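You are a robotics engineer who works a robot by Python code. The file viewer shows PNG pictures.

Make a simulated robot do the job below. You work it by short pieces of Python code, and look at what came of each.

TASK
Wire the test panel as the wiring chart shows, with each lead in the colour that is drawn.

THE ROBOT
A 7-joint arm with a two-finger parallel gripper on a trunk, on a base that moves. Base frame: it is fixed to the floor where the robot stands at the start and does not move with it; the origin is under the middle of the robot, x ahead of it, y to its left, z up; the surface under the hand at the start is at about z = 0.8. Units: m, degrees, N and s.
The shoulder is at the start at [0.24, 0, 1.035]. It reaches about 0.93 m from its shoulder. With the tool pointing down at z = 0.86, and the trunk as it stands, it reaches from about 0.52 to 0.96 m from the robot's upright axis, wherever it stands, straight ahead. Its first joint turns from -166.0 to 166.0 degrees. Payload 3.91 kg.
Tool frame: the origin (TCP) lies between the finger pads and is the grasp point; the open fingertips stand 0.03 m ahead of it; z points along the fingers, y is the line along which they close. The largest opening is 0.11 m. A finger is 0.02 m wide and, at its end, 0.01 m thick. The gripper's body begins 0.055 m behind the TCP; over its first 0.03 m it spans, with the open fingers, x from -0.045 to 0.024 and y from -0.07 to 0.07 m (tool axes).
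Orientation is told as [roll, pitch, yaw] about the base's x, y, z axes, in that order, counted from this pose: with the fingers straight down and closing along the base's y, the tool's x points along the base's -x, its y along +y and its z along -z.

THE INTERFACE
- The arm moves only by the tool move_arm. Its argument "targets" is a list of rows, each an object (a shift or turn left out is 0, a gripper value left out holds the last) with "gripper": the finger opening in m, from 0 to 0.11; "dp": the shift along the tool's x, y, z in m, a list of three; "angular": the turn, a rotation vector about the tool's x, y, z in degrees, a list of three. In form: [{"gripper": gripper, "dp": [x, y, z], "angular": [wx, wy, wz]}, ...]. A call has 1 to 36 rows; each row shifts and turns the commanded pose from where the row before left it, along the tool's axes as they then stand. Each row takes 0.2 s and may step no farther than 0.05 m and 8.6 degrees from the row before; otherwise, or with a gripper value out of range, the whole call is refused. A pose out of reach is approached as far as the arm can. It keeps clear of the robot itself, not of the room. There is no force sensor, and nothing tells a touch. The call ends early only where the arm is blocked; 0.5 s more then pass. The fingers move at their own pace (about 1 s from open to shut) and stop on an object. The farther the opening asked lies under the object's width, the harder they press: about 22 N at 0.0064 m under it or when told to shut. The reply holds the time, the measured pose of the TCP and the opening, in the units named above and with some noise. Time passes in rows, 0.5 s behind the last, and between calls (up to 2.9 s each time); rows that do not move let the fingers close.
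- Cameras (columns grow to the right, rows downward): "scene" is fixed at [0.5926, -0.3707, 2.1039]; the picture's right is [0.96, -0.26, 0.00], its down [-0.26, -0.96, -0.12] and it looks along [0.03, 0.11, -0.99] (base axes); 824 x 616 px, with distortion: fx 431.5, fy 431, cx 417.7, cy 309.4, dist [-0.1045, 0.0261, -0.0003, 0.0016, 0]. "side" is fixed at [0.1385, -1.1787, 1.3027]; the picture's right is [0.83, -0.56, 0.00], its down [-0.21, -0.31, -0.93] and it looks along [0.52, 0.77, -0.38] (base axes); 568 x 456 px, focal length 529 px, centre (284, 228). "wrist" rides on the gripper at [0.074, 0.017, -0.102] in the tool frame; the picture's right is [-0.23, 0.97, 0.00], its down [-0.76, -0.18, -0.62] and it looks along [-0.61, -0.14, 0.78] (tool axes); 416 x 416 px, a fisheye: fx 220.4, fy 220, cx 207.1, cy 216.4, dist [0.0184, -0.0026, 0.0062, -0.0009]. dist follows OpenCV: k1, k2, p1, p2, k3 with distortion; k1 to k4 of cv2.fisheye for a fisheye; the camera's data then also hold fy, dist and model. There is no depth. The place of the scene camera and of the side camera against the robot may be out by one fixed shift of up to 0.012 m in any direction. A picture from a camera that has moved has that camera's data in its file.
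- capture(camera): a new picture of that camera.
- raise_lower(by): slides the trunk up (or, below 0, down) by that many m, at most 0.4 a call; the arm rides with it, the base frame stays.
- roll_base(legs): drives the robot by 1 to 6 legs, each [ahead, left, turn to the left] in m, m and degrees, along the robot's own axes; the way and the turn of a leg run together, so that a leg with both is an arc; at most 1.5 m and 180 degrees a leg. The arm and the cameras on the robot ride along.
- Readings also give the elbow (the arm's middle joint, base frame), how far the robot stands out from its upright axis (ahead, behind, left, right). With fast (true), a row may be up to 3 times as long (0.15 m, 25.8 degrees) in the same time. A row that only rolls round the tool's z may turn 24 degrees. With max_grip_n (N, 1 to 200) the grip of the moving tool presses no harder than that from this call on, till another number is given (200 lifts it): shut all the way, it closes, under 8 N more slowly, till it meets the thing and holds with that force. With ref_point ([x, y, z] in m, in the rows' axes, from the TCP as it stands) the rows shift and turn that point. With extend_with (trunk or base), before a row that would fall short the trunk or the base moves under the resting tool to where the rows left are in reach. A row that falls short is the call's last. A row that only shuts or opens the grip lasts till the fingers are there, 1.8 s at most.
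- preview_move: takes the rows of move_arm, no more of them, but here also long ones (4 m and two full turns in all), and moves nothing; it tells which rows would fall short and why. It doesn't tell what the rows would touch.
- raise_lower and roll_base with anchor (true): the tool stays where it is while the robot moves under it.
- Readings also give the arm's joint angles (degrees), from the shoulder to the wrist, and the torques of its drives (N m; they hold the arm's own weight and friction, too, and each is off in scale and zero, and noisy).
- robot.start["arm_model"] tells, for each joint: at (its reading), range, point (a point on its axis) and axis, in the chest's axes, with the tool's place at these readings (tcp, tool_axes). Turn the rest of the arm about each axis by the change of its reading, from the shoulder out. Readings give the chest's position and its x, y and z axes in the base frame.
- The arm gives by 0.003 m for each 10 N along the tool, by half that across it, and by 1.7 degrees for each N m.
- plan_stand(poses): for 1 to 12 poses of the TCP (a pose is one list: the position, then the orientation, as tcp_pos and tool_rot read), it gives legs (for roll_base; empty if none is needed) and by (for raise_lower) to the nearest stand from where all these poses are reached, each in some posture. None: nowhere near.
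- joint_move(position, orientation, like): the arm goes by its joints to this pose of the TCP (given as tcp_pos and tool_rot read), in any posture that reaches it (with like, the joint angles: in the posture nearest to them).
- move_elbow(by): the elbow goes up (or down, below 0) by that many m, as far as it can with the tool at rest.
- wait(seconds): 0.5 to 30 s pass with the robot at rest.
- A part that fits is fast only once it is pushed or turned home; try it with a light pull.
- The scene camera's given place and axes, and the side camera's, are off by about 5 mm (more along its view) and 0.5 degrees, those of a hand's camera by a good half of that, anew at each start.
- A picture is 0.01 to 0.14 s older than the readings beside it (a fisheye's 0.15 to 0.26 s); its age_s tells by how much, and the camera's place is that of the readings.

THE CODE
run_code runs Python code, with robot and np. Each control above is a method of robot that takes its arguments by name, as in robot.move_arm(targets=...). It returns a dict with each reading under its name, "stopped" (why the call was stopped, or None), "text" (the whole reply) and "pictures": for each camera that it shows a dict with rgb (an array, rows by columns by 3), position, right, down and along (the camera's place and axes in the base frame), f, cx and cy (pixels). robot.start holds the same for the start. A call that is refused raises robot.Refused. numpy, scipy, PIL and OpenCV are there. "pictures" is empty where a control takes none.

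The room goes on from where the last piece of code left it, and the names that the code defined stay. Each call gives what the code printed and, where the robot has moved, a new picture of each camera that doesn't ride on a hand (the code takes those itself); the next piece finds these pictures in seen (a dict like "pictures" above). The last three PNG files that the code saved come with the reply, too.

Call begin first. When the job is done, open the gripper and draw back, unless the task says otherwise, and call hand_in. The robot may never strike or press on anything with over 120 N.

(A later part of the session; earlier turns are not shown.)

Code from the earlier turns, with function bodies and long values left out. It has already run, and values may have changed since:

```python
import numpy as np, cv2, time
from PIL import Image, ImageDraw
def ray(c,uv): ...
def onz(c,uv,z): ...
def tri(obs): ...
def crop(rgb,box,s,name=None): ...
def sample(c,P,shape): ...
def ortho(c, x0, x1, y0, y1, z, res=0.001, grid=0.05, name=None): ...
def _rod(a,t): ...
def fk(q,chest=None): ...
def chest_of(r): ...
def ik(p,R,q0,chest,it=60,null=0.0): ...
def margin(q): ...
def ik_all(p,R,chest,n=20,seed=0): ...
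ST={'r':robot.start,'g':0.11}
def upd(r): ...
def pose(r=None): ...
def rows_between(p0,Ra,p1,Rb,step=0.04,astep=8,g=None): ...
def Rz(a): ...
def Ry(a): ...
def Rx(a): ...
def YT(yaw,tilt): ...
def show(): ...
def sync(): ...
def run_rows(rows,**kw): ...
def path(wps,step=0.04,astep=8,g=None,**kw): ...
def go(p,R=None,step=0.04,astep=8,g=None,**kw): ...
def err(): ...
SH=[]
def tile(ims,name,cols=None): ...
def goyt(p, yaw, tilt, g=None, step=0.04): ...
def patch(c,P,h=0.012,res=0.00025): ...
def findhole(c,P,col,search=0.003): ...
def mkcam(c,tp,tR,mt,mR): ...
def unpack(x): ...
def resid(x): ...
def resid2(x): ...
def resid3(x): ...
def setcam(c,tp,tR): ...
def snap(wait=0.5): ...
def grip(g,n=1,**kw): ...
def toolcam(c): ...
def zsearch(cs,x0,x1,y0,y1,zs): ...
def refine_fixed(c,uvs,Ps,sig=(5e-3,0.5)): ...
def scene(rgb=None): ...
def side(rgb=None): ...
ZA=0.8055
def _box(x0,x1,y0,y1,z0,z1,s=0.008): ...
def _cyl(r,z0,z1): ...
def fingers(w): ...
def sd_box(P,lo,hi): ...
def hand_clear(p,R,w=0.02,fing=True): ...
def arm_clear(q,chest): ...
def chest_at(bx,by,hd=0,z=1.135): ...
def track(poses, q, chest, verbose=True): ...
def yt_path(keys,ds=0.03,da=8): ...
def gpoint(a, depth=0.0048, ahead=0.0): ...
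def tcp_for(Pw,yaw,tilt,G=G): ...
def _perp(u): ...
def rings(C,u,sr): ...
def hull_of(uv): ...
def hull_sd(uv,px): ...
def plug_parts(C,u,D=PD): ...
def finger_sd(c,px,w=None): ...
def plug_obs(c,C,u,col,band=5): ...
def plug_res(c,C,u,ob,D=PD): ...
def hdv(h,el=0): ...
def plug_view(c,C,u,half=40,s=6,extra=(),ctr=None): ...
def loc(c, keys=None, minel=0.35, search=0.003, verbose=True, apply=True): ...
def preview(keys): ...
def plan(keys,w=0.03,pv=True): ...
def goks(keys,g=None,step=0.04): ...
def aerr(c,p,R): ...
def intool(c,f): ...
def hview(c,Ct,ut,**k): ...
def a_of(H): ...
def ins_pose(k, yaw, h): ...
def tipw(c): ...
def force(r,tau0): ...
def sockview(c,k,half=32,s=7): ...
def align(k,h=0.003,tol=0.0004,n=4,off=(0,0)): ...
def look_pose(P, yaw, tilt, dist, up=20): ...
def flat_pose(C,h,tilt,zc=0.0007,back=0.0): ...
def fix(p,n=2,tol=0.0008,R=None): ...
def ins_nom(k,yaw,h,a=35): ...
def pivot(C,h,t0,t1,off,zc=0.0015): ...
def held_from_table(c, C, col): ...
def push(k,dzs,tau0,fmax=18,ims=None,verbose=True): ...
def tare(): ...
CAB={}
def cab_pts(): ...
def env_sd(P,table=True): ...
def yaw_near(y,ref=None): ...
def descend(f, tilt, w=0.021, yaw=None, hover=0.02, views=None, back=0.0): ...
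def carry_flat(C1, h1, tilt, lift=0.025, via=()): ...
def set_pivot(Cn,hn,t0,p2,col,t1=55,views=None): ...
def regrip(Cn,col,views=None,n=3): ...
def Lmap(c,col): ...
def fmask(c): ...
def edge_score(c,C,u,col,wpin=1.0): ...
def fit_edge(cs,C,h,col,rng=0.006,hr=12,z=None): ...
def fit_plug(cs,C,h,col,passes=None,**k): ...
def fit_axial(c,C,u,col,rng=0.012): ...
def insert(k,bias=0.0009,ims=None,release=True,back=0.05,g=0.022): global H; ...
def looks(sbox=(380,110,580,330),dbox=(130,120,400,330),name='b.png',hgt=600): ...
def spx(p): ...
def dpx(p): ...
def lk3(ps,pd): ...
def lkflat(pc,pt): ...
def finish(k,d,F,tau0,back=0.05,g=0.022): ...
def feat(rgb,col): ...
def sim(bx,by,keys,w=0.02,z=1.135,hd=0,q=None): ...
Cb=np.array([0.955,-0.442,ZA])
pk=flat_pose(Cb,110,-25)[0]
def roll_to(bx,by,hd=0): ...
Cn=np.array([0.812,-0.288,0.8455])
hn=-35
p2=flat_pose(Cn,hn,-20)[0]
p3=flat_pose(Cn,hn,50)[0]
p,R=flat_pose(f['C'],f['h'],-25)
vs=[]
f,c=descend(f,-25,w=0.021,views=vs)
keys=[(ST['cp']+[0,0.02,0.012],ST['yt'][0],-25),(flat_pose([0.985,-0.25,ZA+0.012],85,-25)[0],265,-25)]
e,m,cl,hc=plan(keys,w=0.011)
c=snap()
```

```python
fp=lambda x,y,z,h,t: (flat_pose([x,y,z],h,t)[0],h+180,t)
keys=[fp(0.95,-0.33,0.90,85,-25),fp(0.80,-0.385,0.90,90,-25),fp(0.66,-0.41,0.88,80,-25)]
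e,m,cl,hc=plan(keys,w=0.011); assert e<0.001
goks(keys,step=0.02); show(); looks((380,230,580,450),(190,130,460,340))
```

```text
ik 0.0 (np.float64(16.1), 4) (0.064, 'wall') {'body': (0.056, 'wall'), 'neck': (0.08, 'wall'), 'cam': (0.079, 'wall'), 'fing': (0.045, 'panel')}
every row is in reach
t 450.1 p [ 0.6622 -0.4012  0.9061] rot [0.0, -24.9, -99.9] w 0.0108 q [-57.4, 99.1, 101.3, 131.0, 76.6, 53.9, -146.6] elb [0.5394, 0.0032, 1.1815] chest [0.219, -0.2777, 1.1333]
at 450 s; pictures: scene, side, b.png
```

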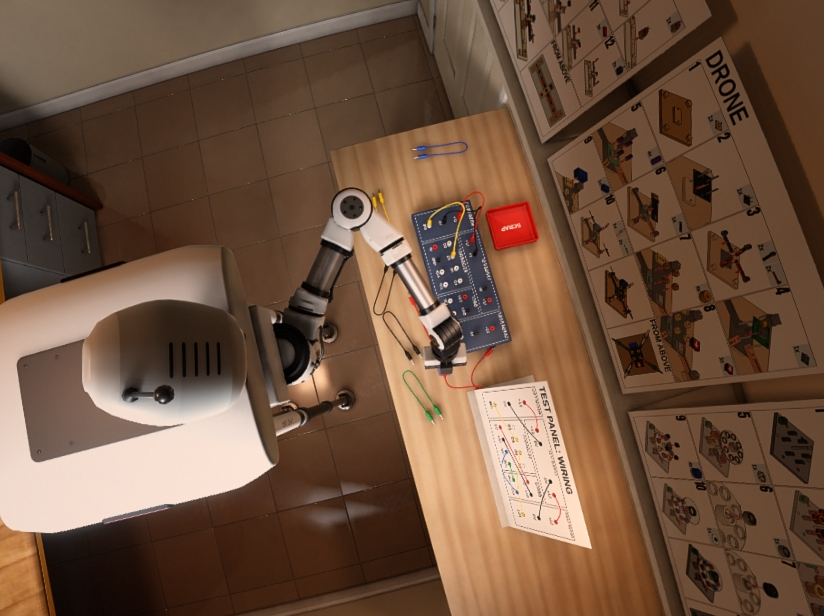

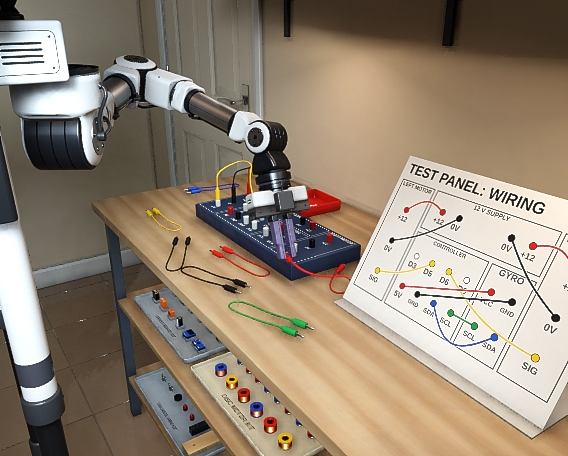

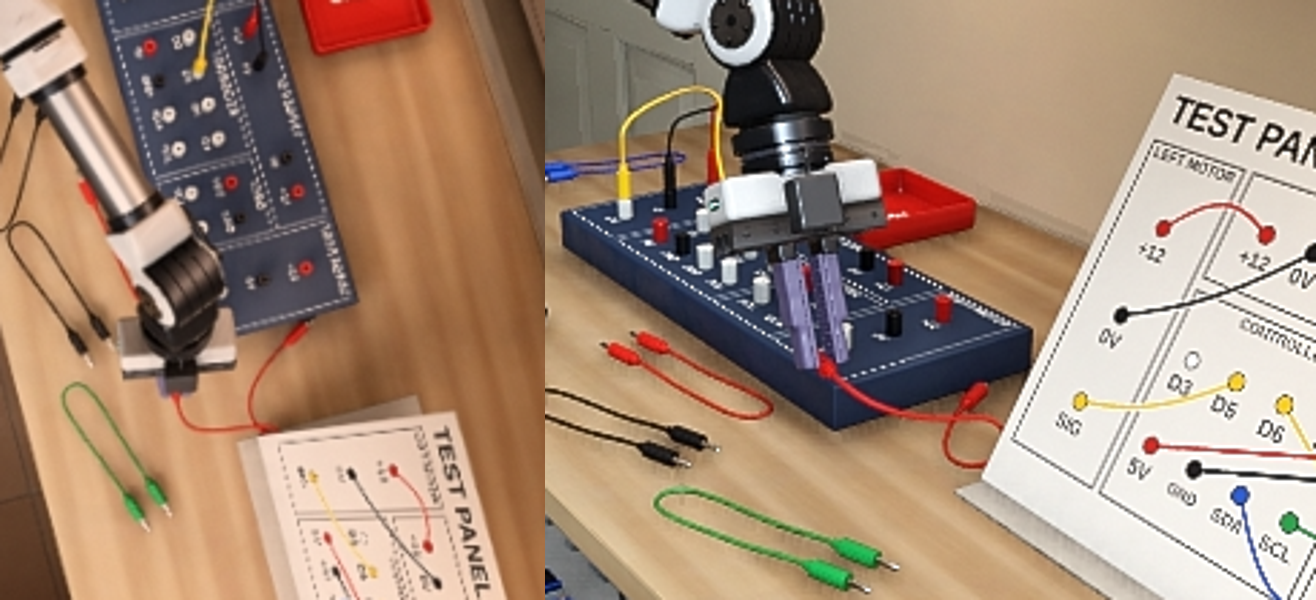

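```python
r=upd(robot.roll_base(legs=[[-0.14,0.0,0]],anchor=True)); print(r['robot x, y, heading'],np.array(r['tcp_pos'])-ST['cp']); sync()
keys=[fp(0.66,-0.41,0.96,80,-25),fp(0.64,-0.41,1.09,60,-25),fp(0.63,-0.40,1.10,-45,-25)]
e,m,cl,hc=plan(keys,w=0.011); assert e<0.001
goks(keys,step=0.02); upd(robot.wait(seconds=1.5)); show(); looks((380,230,580,450),(170,80,470,360))
```

```text
[-0.0589, -0.2778, 0.1] [-0.0002 -0.0008 -0.0001]
ik 0.0 (np.float64(1.5), 6) (0.147, 'chart') {'body': (0.092, 'chart'), 'neck': (0.13, 'chart'), 'cam': (0.124, 'posts'), 'fing': (0.07, 'panel')}
every row is in reach
t 462.6 p [ 0.6355 -0.4057  1.1255] rot [0.1, -25.3, 134.9] w 0.0108 q [-24.8, 114.1, 90.7, 84.9, 58.8, 115.6, -16.8] elb [0.4924, -0.1696, 1.2894] chest [0.0774, -0.2788, 1.1411]
at 463 s; pictures: scene, side, b.png
```

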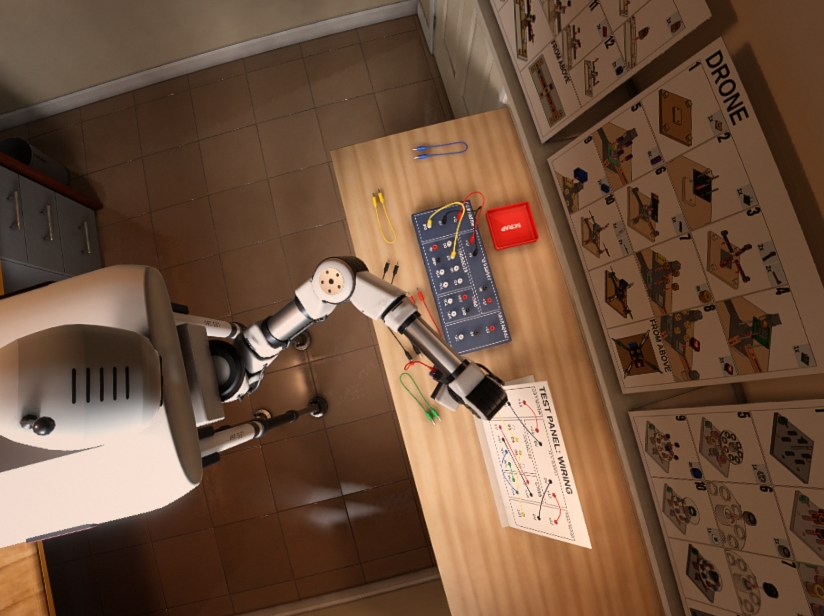

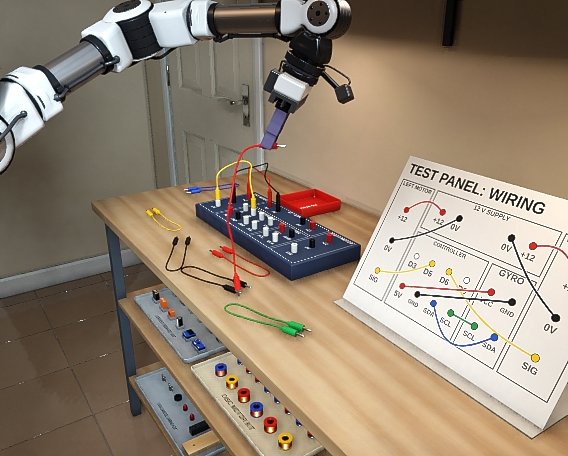

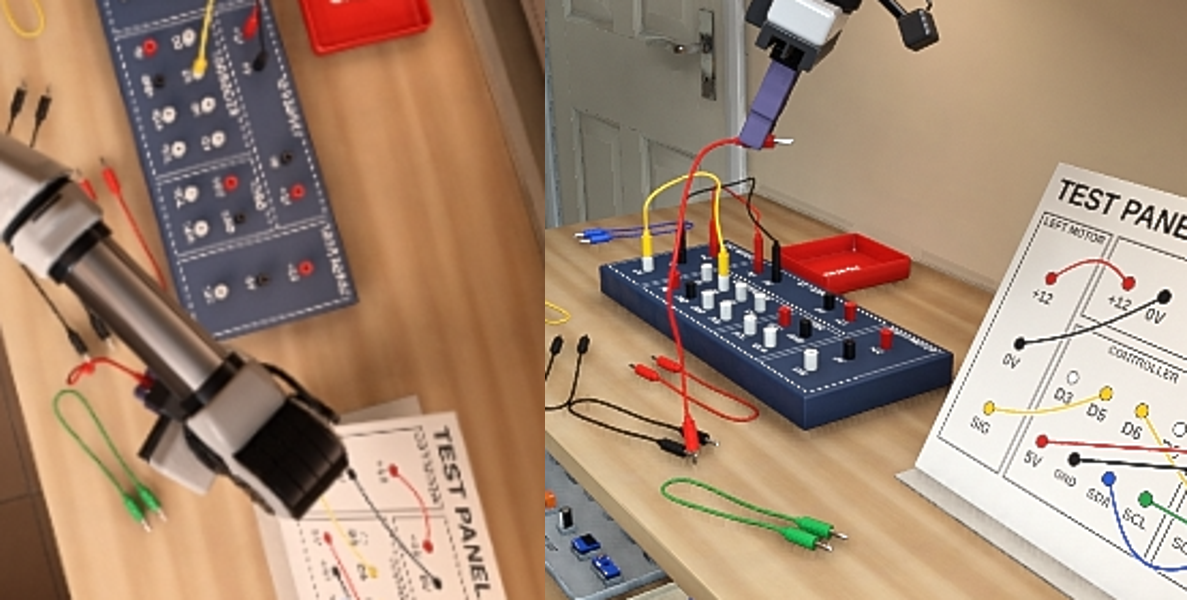

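```python
Cn=np.array([0.645,-0.385,ZA]); hn=-40; p2=flat_pose(Cn,hn,-25,zc=0.001)[0]
keys=[fp(0.63,-0.40,1.115,-45,-20),fp(0.735,-0.49,1.115,-45,-15),fp(0.735,-0.49,1.07,-45,-15),fp(0.68,-0.43,0.97,-42,-25),(p2+[0,0,0.03],hn+180,-25),(p2+[0,0,0.004],hn+180,-25)]
e,m,cl,hc=plan(keys+[(flat_pose(Cn,hn,55)[0],hn+180,55)],w=0.011); assert e<0.002 and hc['cam'][0]>0.012
goks(keys[:2],step=0.012); upd(robot.wait(seconds=2)); goks(keys[2:5],step=0.012); show(); looks((380,230,580,450),(170,130,470,360))
```

```text
ik 0.0 (np.float64(2.3), 6) (0.062, 'chart') {'body': (0.021, 'table'), 'neck': (0.053, 'table'), 'cam': (0.022, 'chart'), 'fing': (0.018, 'panel')}
every row is in reach
t 477.0 p [ 0.6527 -0.3909  0.8615] rot [0.2, -25.0, 139.7] w 0.0108 q [-22.6, 97.6, 111.8, 86.4, 71.9, 92.6, -18.7] elb [0.523, -0.1722, 1.1722] chest [0.0794, -0.2784, 1.1364]
at 477 s; pictures: scene, side, b.png
```

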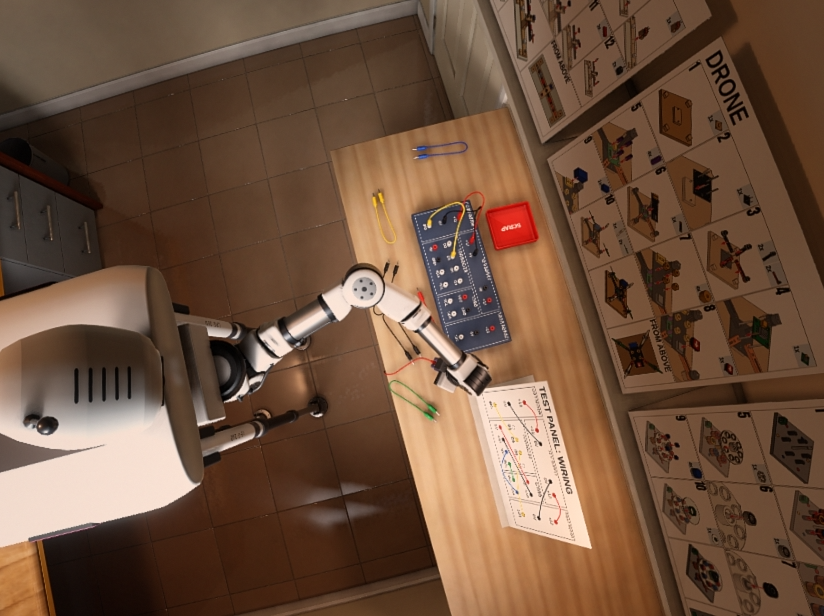

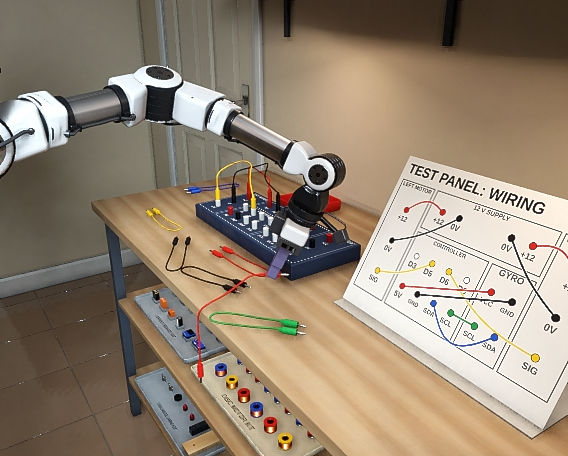

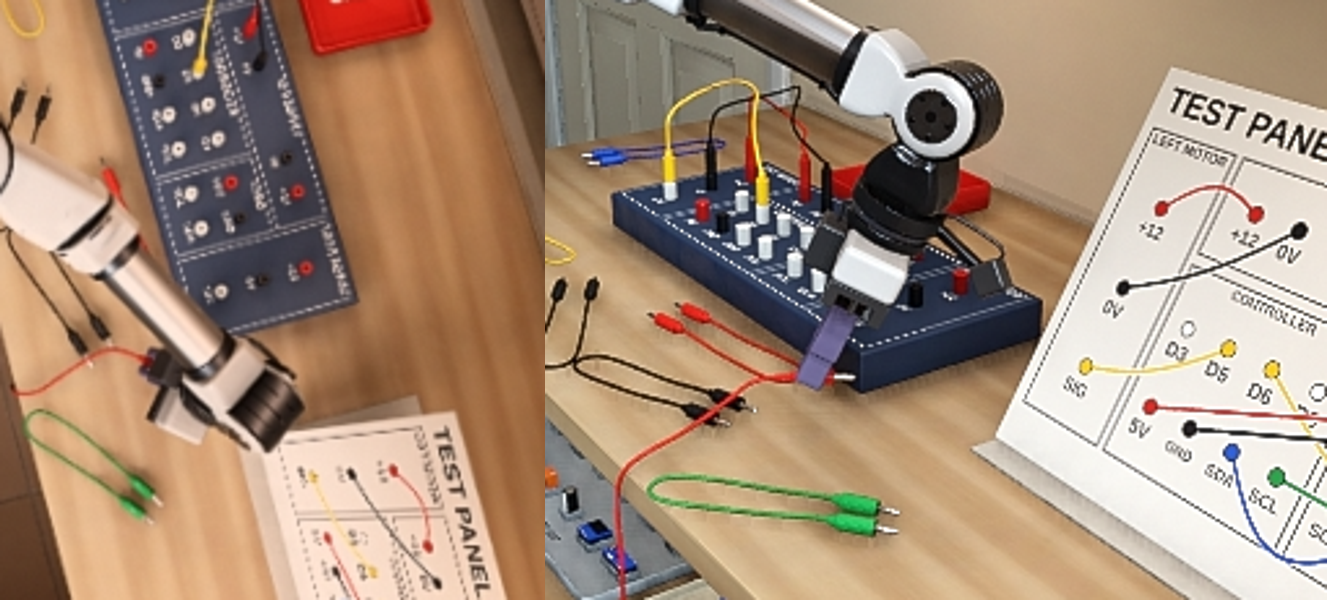

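```python
keys=[fp(0.645,-0.37,0.95,-42,-22),fp(0.66,-0.36,1.06,-45,-15),fp(0.69,-0.38,1.135,-55,-10)]
e,m,cl,hc=plan(keys,w=0.011); assert e<0.002
goks(keys,step=0.01); upd(robot.wait(seconds=2)); show(); looks((360,230,560,450),(170,80,470,360))
```

```text
ik 0.0 (np.float64(6.3), 6) (0.093, 'chart') {'body': (0.078, 'posts'), 'neck': (0.089, 'chart'), 'cam': (0.052, 'chart'), 'fing': (0.039, 'panel')}
every row is in reach
t 487.5 p [ 0.6927 -0.3856  1.1586] rot [0.0, -10.3, 124.8] w 0.0108 q [-29.6, 118.3, 88.6, 80.2, 62.8, 106.2, 3.1] elb [0.4703, -0.1546, 1.3071] chest [0.0794, -0.2784, 1.1364]
at 488 s; pictures: scene, side, b.png
```

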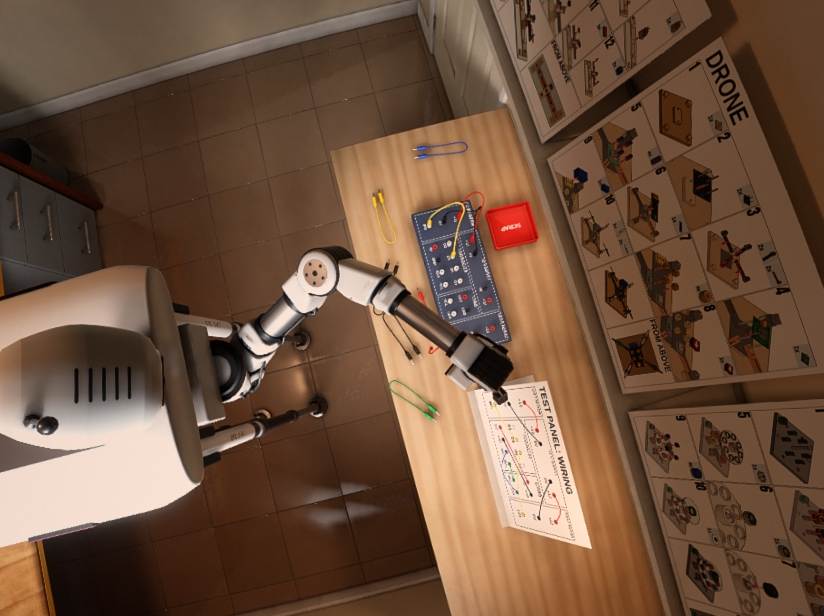

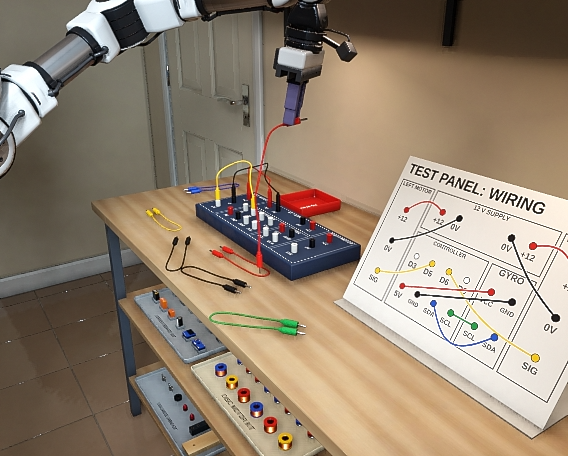

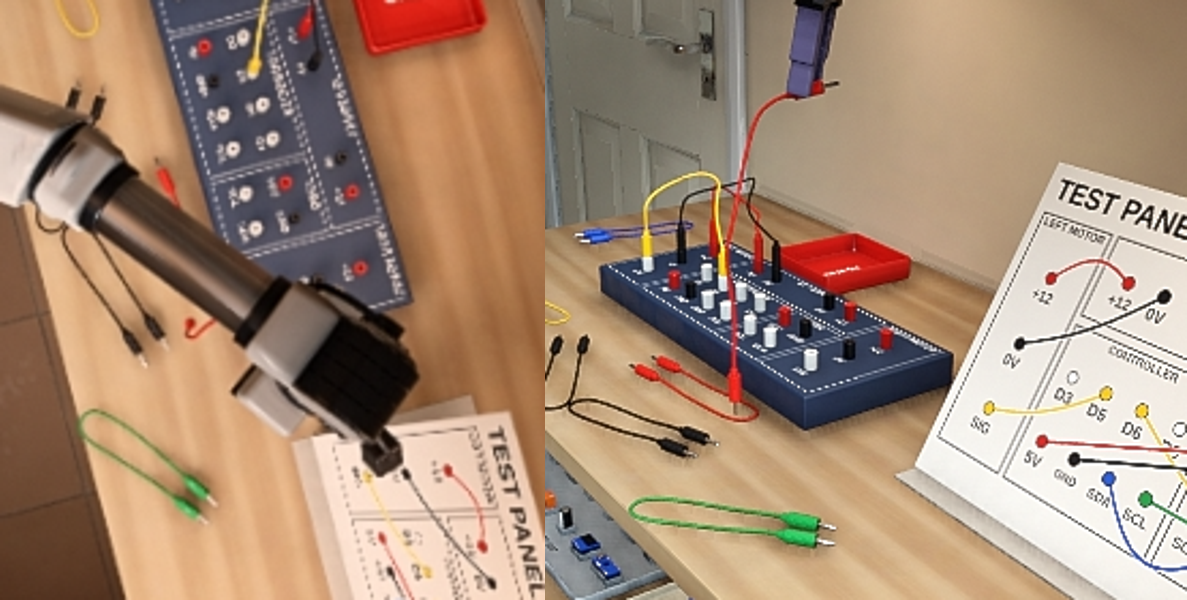

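```python
keys=[fp(0.665,-0.46,1.125,-92,-10)]; e,m,cl,hc=plan(keys,w=0.011); assert e<0.002
goks(keys,step=0.01)
r=upd(robot.roll_base(legs=[[0.04,-0.2,0]],anchor=True)); print(r['robot x, y, heading'],np.array(r['tcp_pos'])-ST['cp']); sync(); upd(robot.wait(seconds=2))
Cn=np.array([0.63,-0.71,ZA]); hn=-95; p2=flat_pose(Cn,hn,-25,zc=0.001)[0]
keys=[fp(0.66,-0.48,1.09,-92,-12),fp(0.65,-0.55,1.04,-93,-15),fp(0.635,-0.635,0.95,-94,-22),(p2+[0,0.01,0.05],hn+180,-25),(p2+[0,0,0.004],hn+180,-25)]
e,m,cl,hc=plan(keys+[(flat_pose(Cn,hn,55)[0],hn+180,55)],w=0.011); assert e<0.002 and min(v[0] for v in hc.values())>0.012
goks(keys,step=0.01); show(); looks((360,280,560,500),(200,180,500,420))
```

```text
ik 0.0 (np.float64(6.8), 6) (0.249, 'chart') {'body': (0.178, 'chart'), 'neck': (0.227, 'chart'), 'cam': (0.219, 'chart'), 'fing': (0.189, 'chart')}
every row is in reach
[-0.0219, -0.4763, 0.5] [ 0.0001  0.0011 -0.0007]
ik 0.0 (np.float64(10.3), 2) (0.059, 'table') {'body': (0.021, 'table'), 'neck': (0.053, 'table'), 'cam': (0.079, 'table'), 'fing': (0.067, 'chart')}
every row is in reach
t 509.8 p [ 0.63   -0.7168  0.8357] rot [0.1, -25.2, 84.7] w 0.0108 q [-5.7, 95.3, 112.0, 96.4, 89.6, 92.6, 6.1] elb [0.5802, -0.4728, 1.1552] chest [0.1191, -0.4775, 1.1363]
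at 510 s; pictures: scene, side, b.png
```

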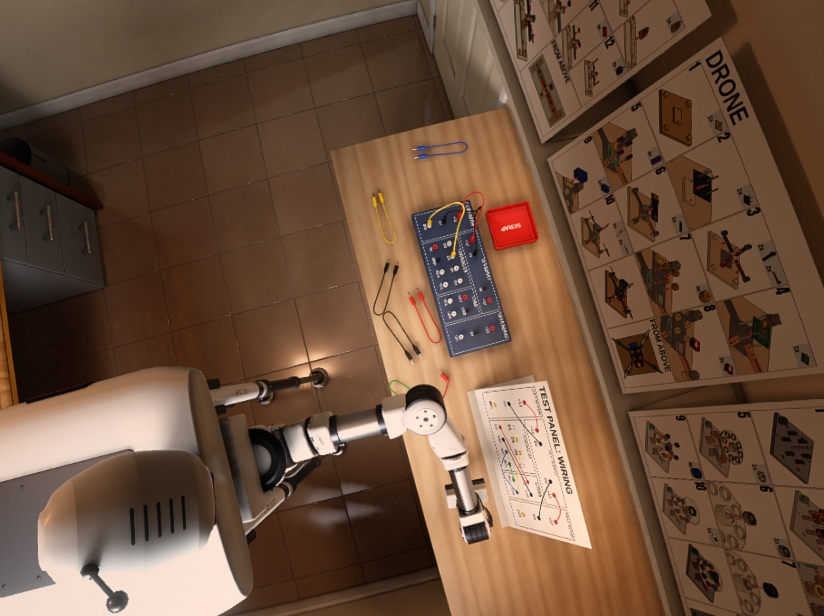

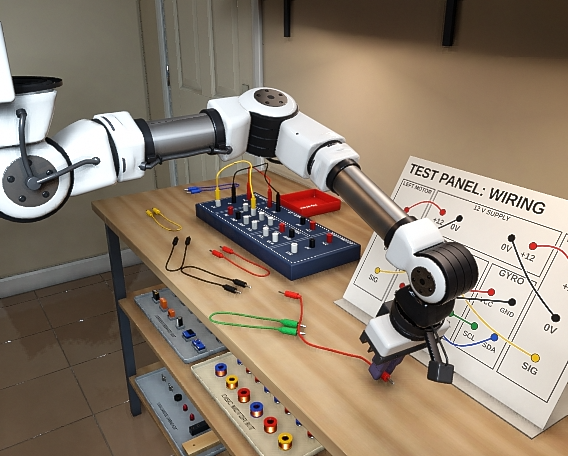

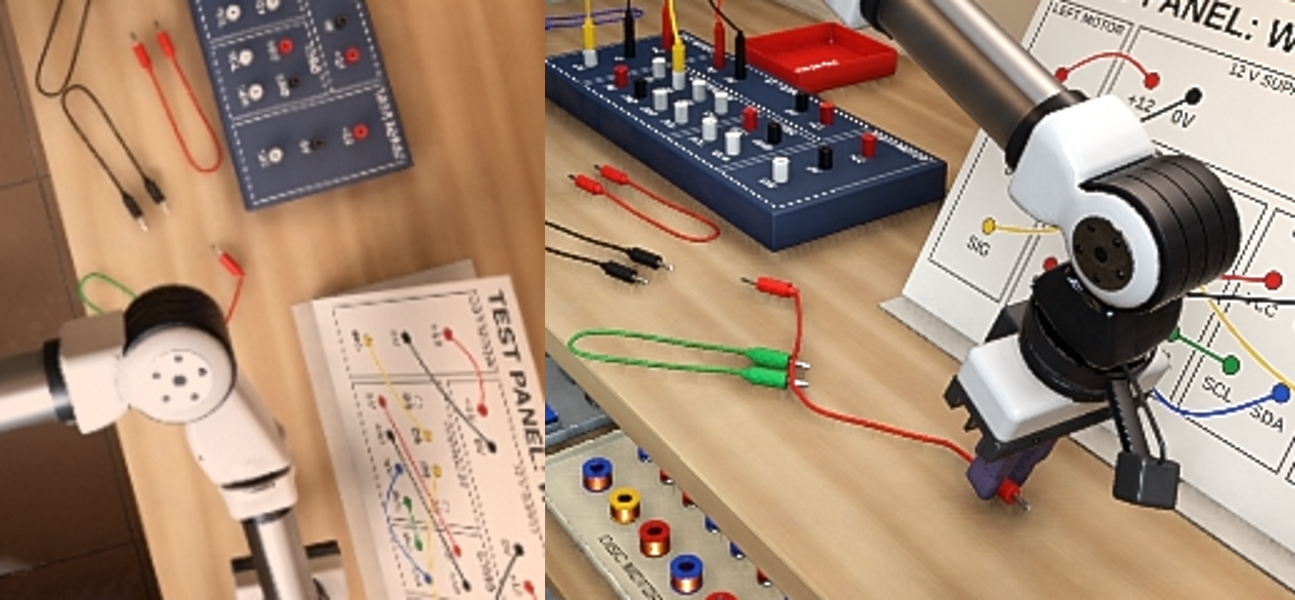

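```python
vs=[]; H=set_pivot(Cn,hn,-25,p2,'r',views=vs); c=SH[-1]; show()
tile([v.resize((380,380)) for v in vs+[crop(c['rgb'],(40,0,376,336),480/336)]],'a.png')
a=a_of(H); k='R12'; yaw=-10; p1,R1=ins_pose(k,yaw,0.018)
keys=[(ST['cp']+[0,0,0.05],85,50),([0.62,-0.60,0.97],70,20),([0.66,-0.45,0.98],30,-10),([0.74,-0.38,0.95],0,-30),(p1,yaw,-a)]
e,m,cl,hc=plan(keys,w=0.011)
```

```text
axial 0.8 q 0.52 Ct [-0.0059  0.      0.0281] depth 4.5 ahead 0.8
w 0.0108
t 517.3 p [ 0.6315 -0.6908  0.8266] rot [0.1, 55.1, 84.9] w 0.0108 q [-55.0, 62.5, 101.3, 109.8, 78.0, 49.3, 53.9] elb [0.4255, -0.2376, 0.9632] chest [0.1191, -0.4775, 1.1361]
ik 0.0 (np.float64(20.3), 7) (0.1, 'chart') {'body': (0.042, 'chart'), 'neck': (0.084, 'table'), 'cam': (0.096, 'posts'), 'fing': (0.036, 'posts')}
every row is in reach
at 517 s; pictures: scene, side, a.png
```

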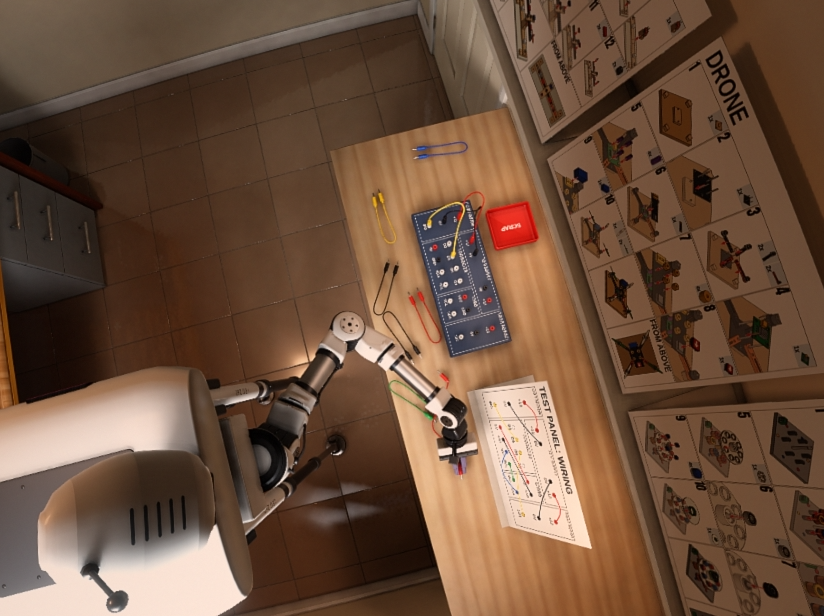

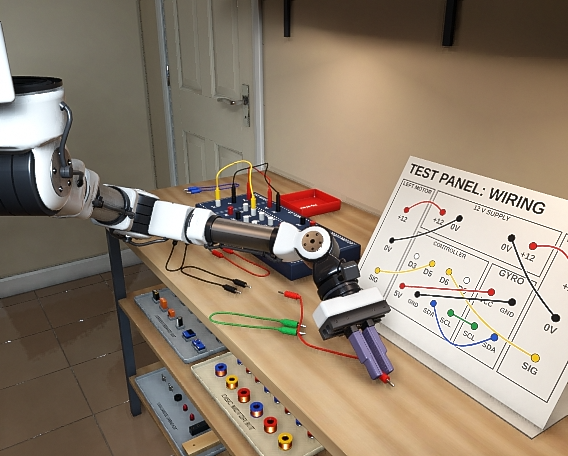

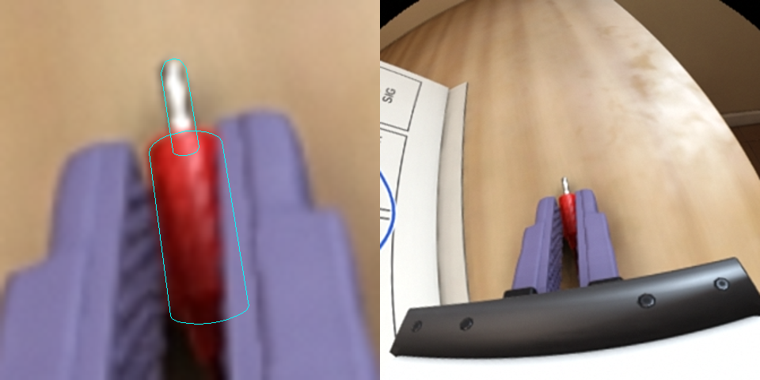

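```python
yaw=-30; p1,R1=ins_pose(k,yaw,0.018)
keys=[(ST['cp']+[0,0,0.06],85,50),([0.63,-0.62,0.99],70,20),([0.66,-0.46,1.0],20,-10),([0.74,-0.37,0.96],-20,-30),(p1,yaw,-a)]
e,m,cl,hc=plan(keys,w=0.011); assert e<0.002
goks(keys,step=0.015); c=snap(); loc(c); show()
tile([sockview(c,k,half=40,s=5),crop(c['rgb'],(40,0,376,336),400/336)],'a.png'); looks((370,250,570,470),(170,130,470,360))
```

```text
ik 0.0846 (np.float64(0.0), 7) (0.103, 'chart') {'body': (0.044, 'chart'), 'neck': (0.089, 'table'), 'cam': (0.09, 'posts'), 'fing': (0.036, 'posts')}
would fall short: row 10 (row 10: joint 7 at its end (1 is at the shoulder); short by 0.047 m and 5.0 degrees; another posture of the arm reaches the last pose; with extend_with the robot looks for a place from which the rows are in reach)
Traceback (most recent call last):
  File "code67", line 4, in <module>
    e,m,cl,hc=plan(keys,w=0.011); assert e<0.002
                                         ^^^^^^^
AssertionError
at 517 s; pictures: scene, side
```

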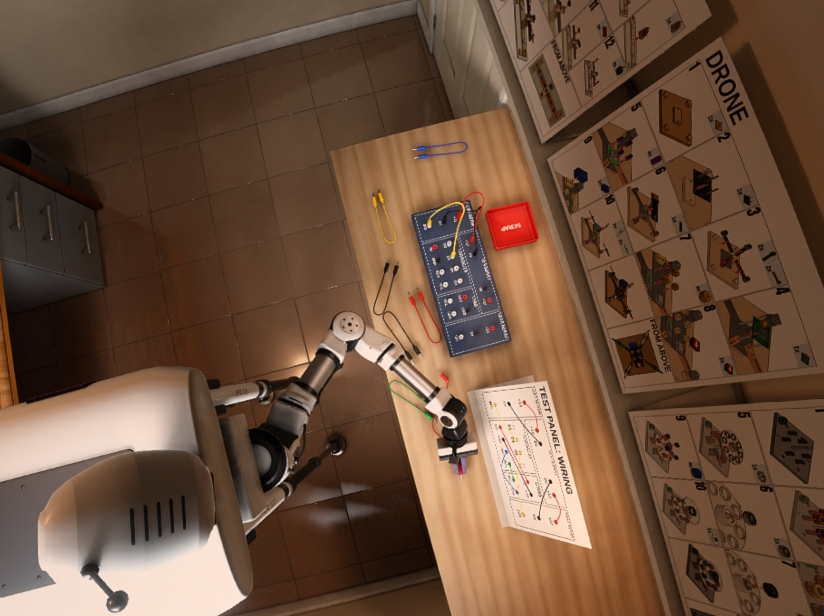

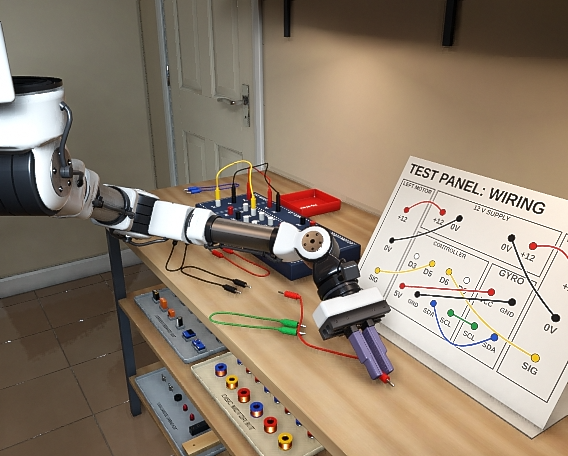

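```python
def roll_anchor(bx,by):
    x,y,h_=ST['r']['robot x, y, heading']; d=Rz(-h_)@[bx-x,by-y,0]
    r=upd(robot.roll_base(legs=[[float(d[0]),float(d[1]),0]],anchor=True)); print('base',r['robot x, y, heading'],((np.array(r['tcp_pos'])-ST['cp'])*1e3).round(1)); sync()
goks(keys[:3],step=0.015); roll_anchor(-0.02,-0.2)
e,m,cl,hc=plan(keys[3:],w=0.011); assert e<0.002
goks(keys[3:],step=0.015); c=snap(); loc(c); show()
tile([sockview(c,k,half=40,s=5),crop(c['rgb'],(40,0,376,336),400/336)],'a.png'); looks((370,250,570,470),(170,130,470,360))
```

```text
base [-0.0217, -0.2039, 0.1] [ 0.5 -2.6 -1. ]
ik 0.0 (np.float64(22.2), 2) (0.144, 'chart') {'body': (0.084, 'chart'), 'neck': (0.13, 'chart'), 'cam': (0.09, 'posts'), 'fing': (0.036, 'posts')}
every row is in reach
loc 6 [ 0.02  0.42 -0.38  0.01 -0.01  0.05] rms px 0.10
t 535.9 p [ 0.8135 -0.318   0.9252] rot [0.0, -35.1, -29.8] w 0.0108 q [-44.8, 94.0, 99.5, 104.6, 109.8, 50.4, 141.3] elb [0.5011, 0.0273, 1.1544] chest [0.1223, -0.2022, 1.1352]
at 536 s; pictures: scene, side, a.png, b.png
```

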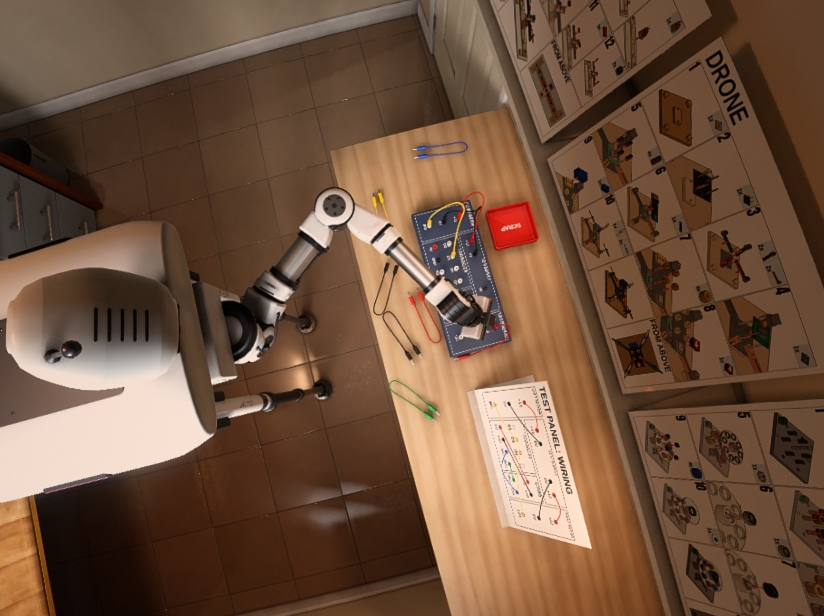

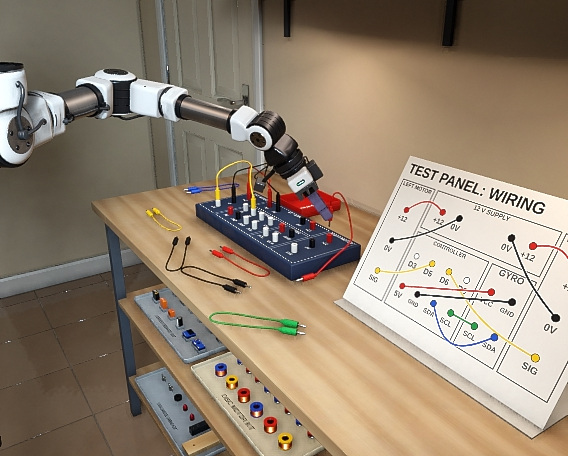

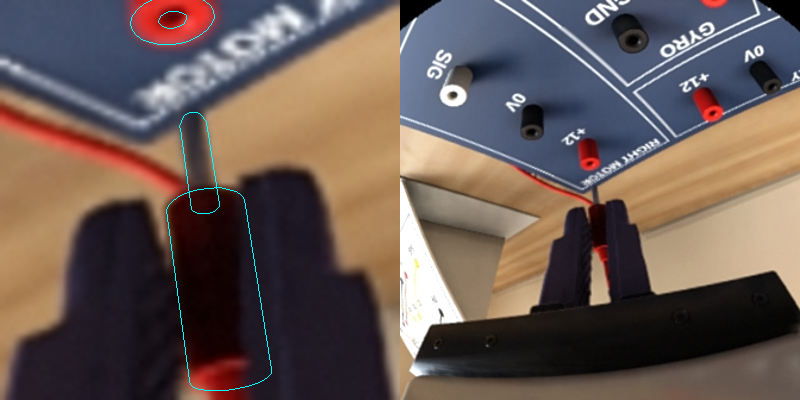

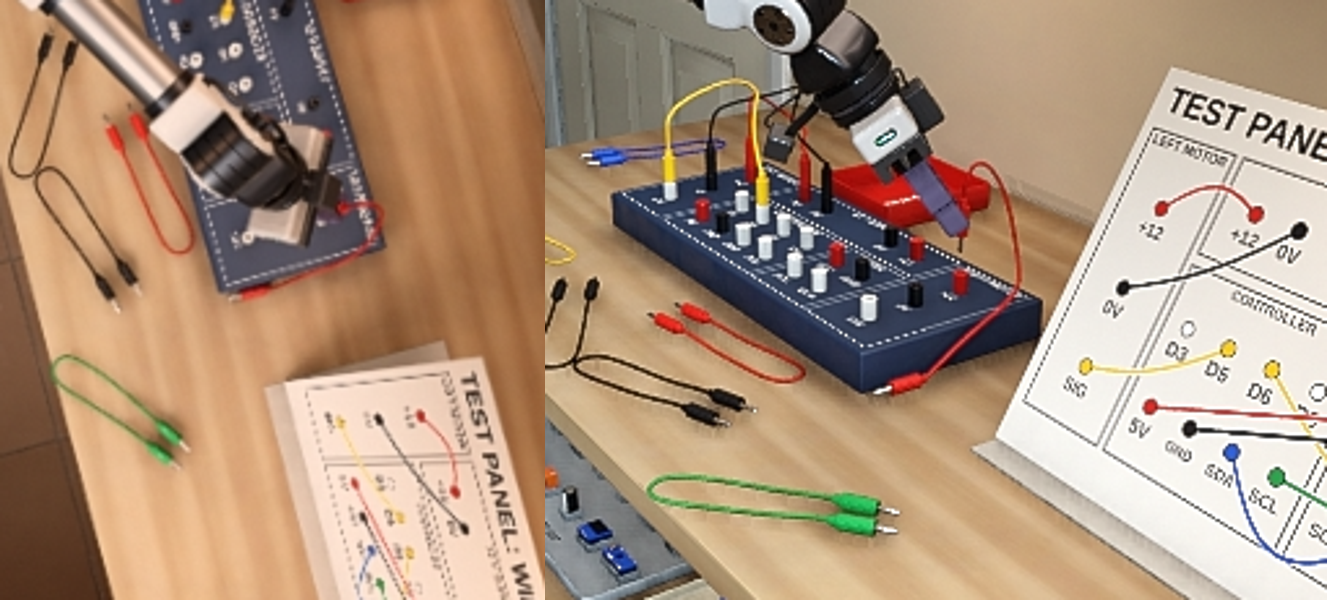

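```python
ims=[]; ok=insert(k,ims=ims,g=0.022)
if ok: goyt(ST['cp']+[-0.10,0.0,0.06],-10,-10); goyt([0.70,-0.38,0.99],20,0); c=snap(); ims.append(crop(c['rgb'],(40,0,376,336),380/336)); looks((370,250,570,470),(170,130,470,360))
tile(ims,'a.png')
```

```text
tip err [ 0.33  0.02 -0.86] axis [-0.001 -0.001 -1.   ]
  tip [ 0.1 -0.2 -0.7] F [-0.1  0.  -0. ]
  tip [ 1.  -0.2 -3.5] F [ 3.3 -0.4  2.1]
  tip [ 1.1 -0.3 -9.5] F [2.8 0.8 4.7]
  tip [  1.   -0.3 -10.7] F [0.4 1.6 7.4]
  tip [  1.1  -0.3 -11.9] F [ 0.3  2.1 11. ]
  tip [  1.   -0.3 -15.5] F [ 2.8 -0.1  9.6]
  tip [  1.   -0.3 -16.2] F [ 2.4  0.7 11.5]
  tip [  1.   -0.4 -16.4] F [ 1.8  1.9 15.5]
  tip [  1.   -0.5 -16.4] F [-0.2  1.6 18.8]
pull test: moved 0.2 mm at -2.2 N OK
at 561 s; pictures: scene, side, b.png, a.png
```

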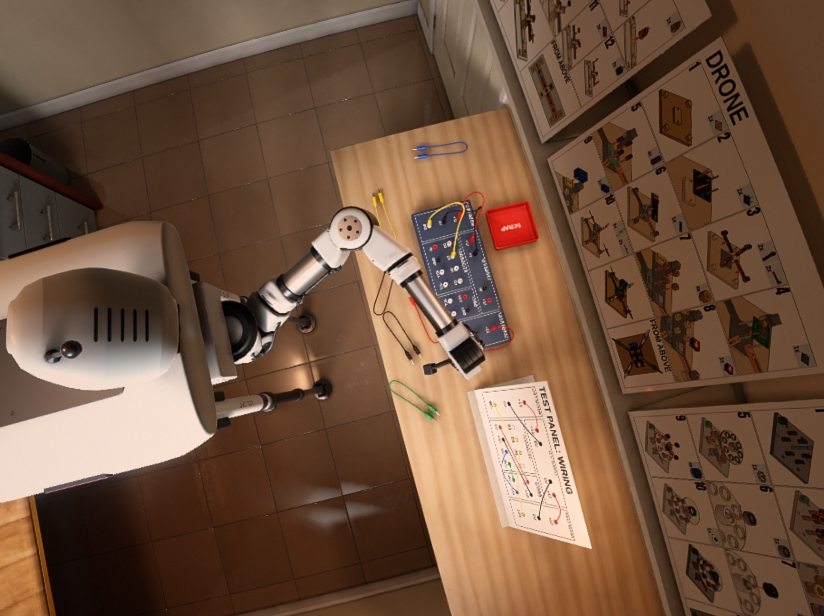

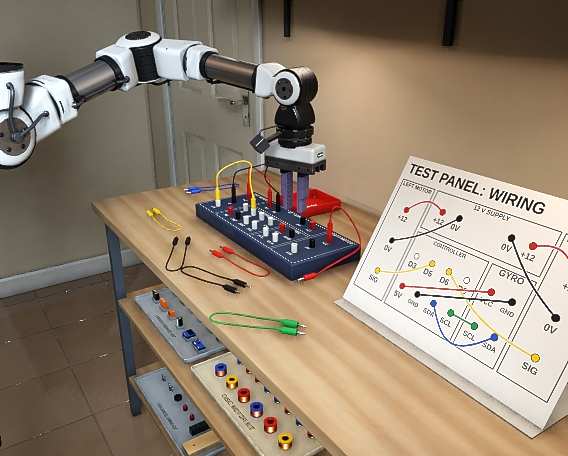

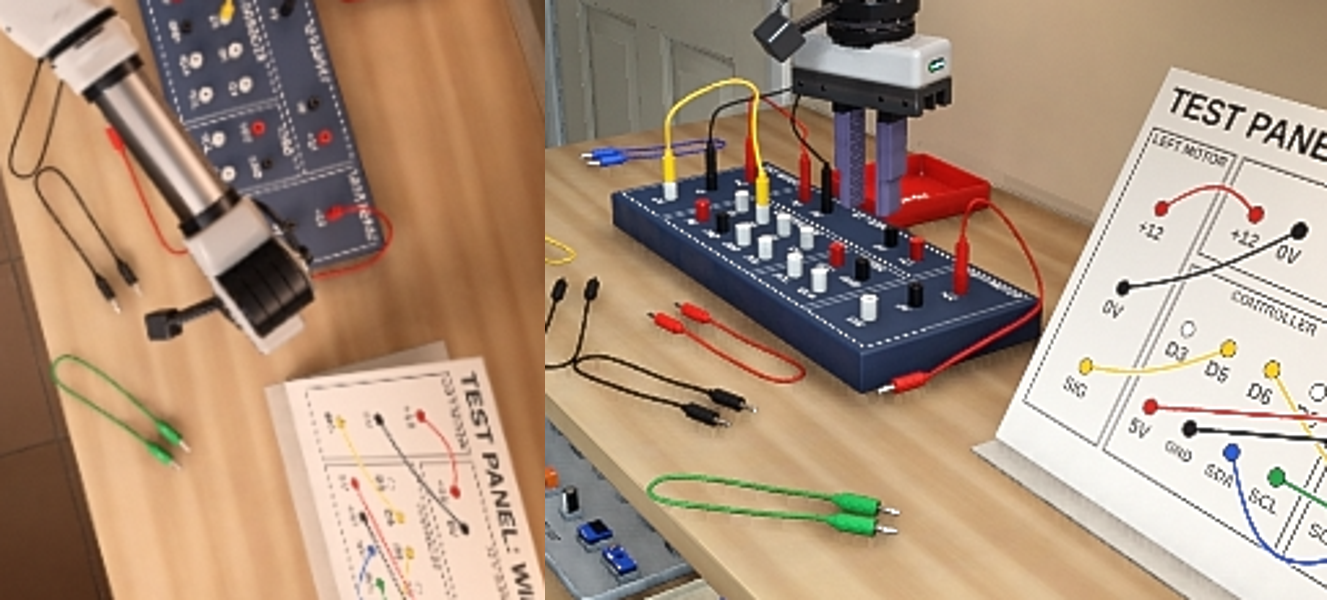

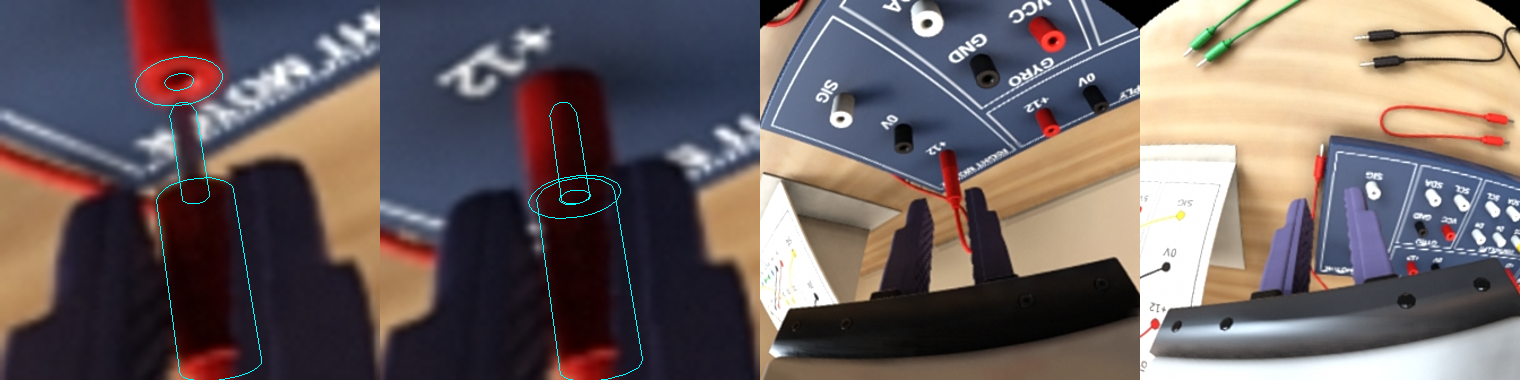

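```python
keys=[([0.735,-0.385,0.92],10,0)]; plan(keys); goks(keys,g=0.06); c=snap(); loc(c)
f=fit_plug([c],[0.722,-0.392],182,'r',rng=0.008,hr=18); print(f)
tile([ortho(c,0.66,0.80,-0.44,-0.34,0.8055,0.0003,0.01),plug_view(c,f['C'],f['u'])],'a.png')
```

```text
ik 0.0 (np.float64(24.8), 2) (0.099, 'chart') {'body': (0.045, 'chart'), 'neck': (0.082, 'chart'), 'cam': (0.16, 'chart'), 'fing': (0.04, 'posts')}
every row is in reach
loc 6 [ 0.51  0.04 -0.53 -0.04  0.01 -0.02] rms px 0.09
{'C': array([ 0.7336, -0.3868,  0.8055]), 'h': 179.9280293205881, 'u': array([-1.    ,  0.0013,  0.    ]), 'rms': -0.8187246751785279, 'col': 'r'}
at 563 s; pictures: scene, side, a.png
```

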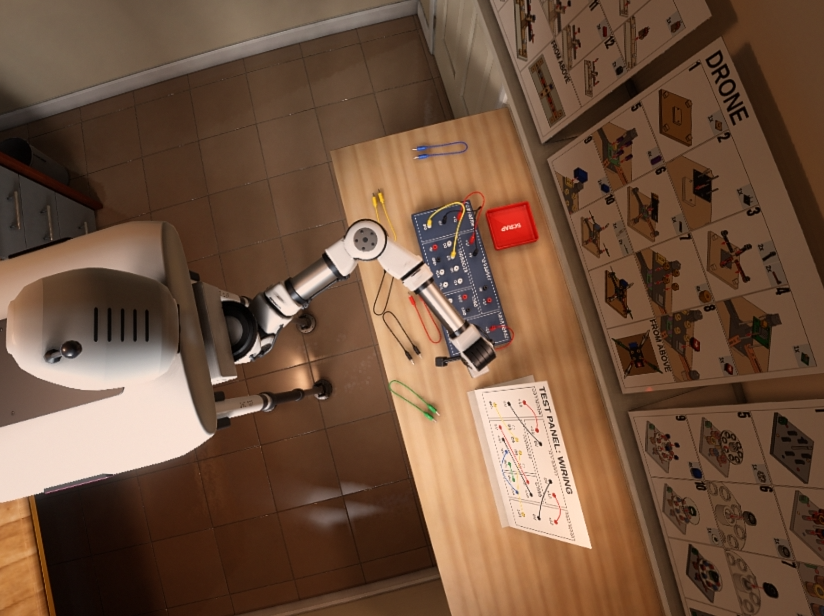

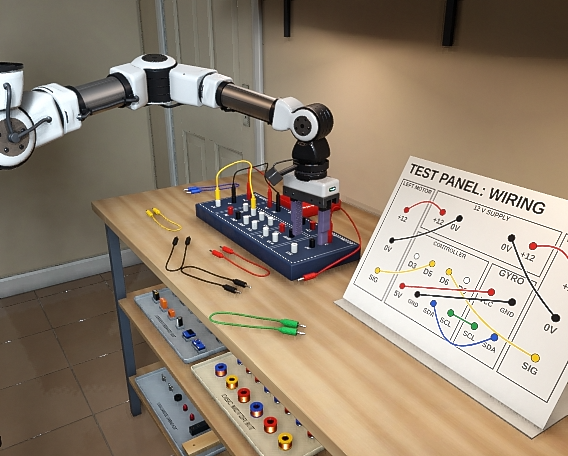

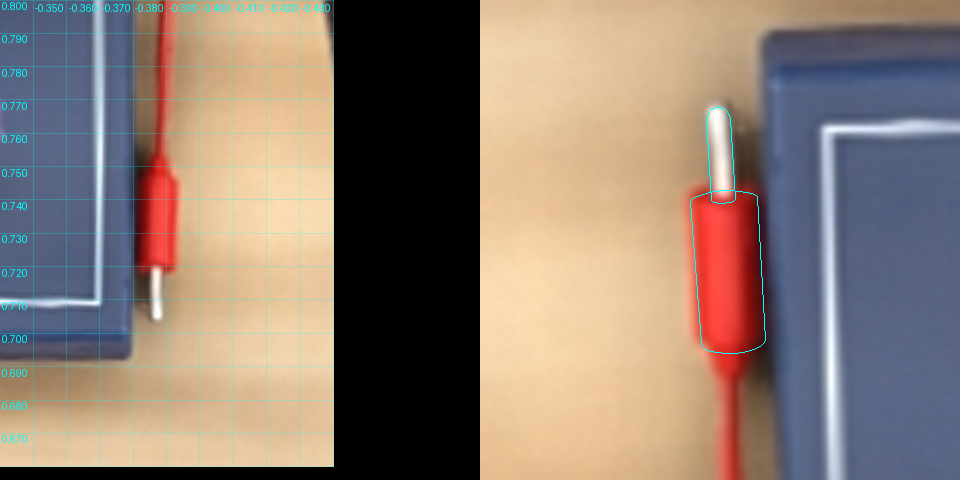

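```python
CAB['r2']=[[0.831,-0.328,0.89],[0.85,-0.34,0.925],[0.885,-0.37,0.90],[0.87,-0.39,0.855],[0.80,-0.388,0.82]]
p=np.array([0.733,-0.3925,0.811+0.03]); keys=[([0.71,-0.39,0.92],90,0),(p+[0,0,0.04],90,0)]; plan(keys,w=0.0); print(hand_clear(p,YT(90,0),0))
goks(keys,g=0.0); c=snap(); loc(c); go(ST['cp']+(p+[0,0,0.04]-c['P']),step=0.01); go(ST['cp']+[0,0,-0.036],step=0.008); c=snap(); loc(c); print((c['P']-p)*1e3)
go(ST['cp']+(p+[0,0,0.002]-c['P']),step=0.005); tau0=tare()
for i in range(6):
    go(ST['cp']+[0,0,-0.0008]); c=snap(); F=force(ST['r'],tau0); print(((c['P']-p)*1e3).round(1),F.round(1))
    if F[2]>2.2: break
go(ST['cp']+[-0.03,-0.002,0],step=0.005); c1=snap(); print(force(ST['r'],tau0).round(1))
go(ST['cp']+[-0.032,-0.002,0],step=0.005); c2=snap(); print(force(ST['r'],tau0).round(1))
go(ST['cp']+[0,0,0.01],step=0.003); go(ST['cp']+[0,0.01,0.05],step=0.02); c=snap()
tile([crop(x['rgb'],(90,50,330,290),1.7) for x in (c1,c2,c)],'a.png')
```

```text
ik 0.0 (np.float64(28.3), 2) (0.081, 'chart') {'body': (0.046, 'cable'), 'neck': (0.071, 'chart'), 'cam': (0.084, 'chart'), 'fing': (0.011, 'panel')}
every row is in reach
{'body': (0.028, 'posts'), 'neck': (0.06, 'chart'), 'cam': (0.063, 'chart'), 'fing': (0.003, 'panel')}
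loc: too few []
loc: too few []
[ 0.3139 -1.6658  4.5843]
[0.3 0.7 0.9] [-0.1  0.1  0.8]
[0.3 0.6 0.9] [ 0.2 -0.2  2.4]
[1.  0.3 4. ]
[0.4 0.2 2. ]
at 580 s; pictures: scene, side, a.png
```

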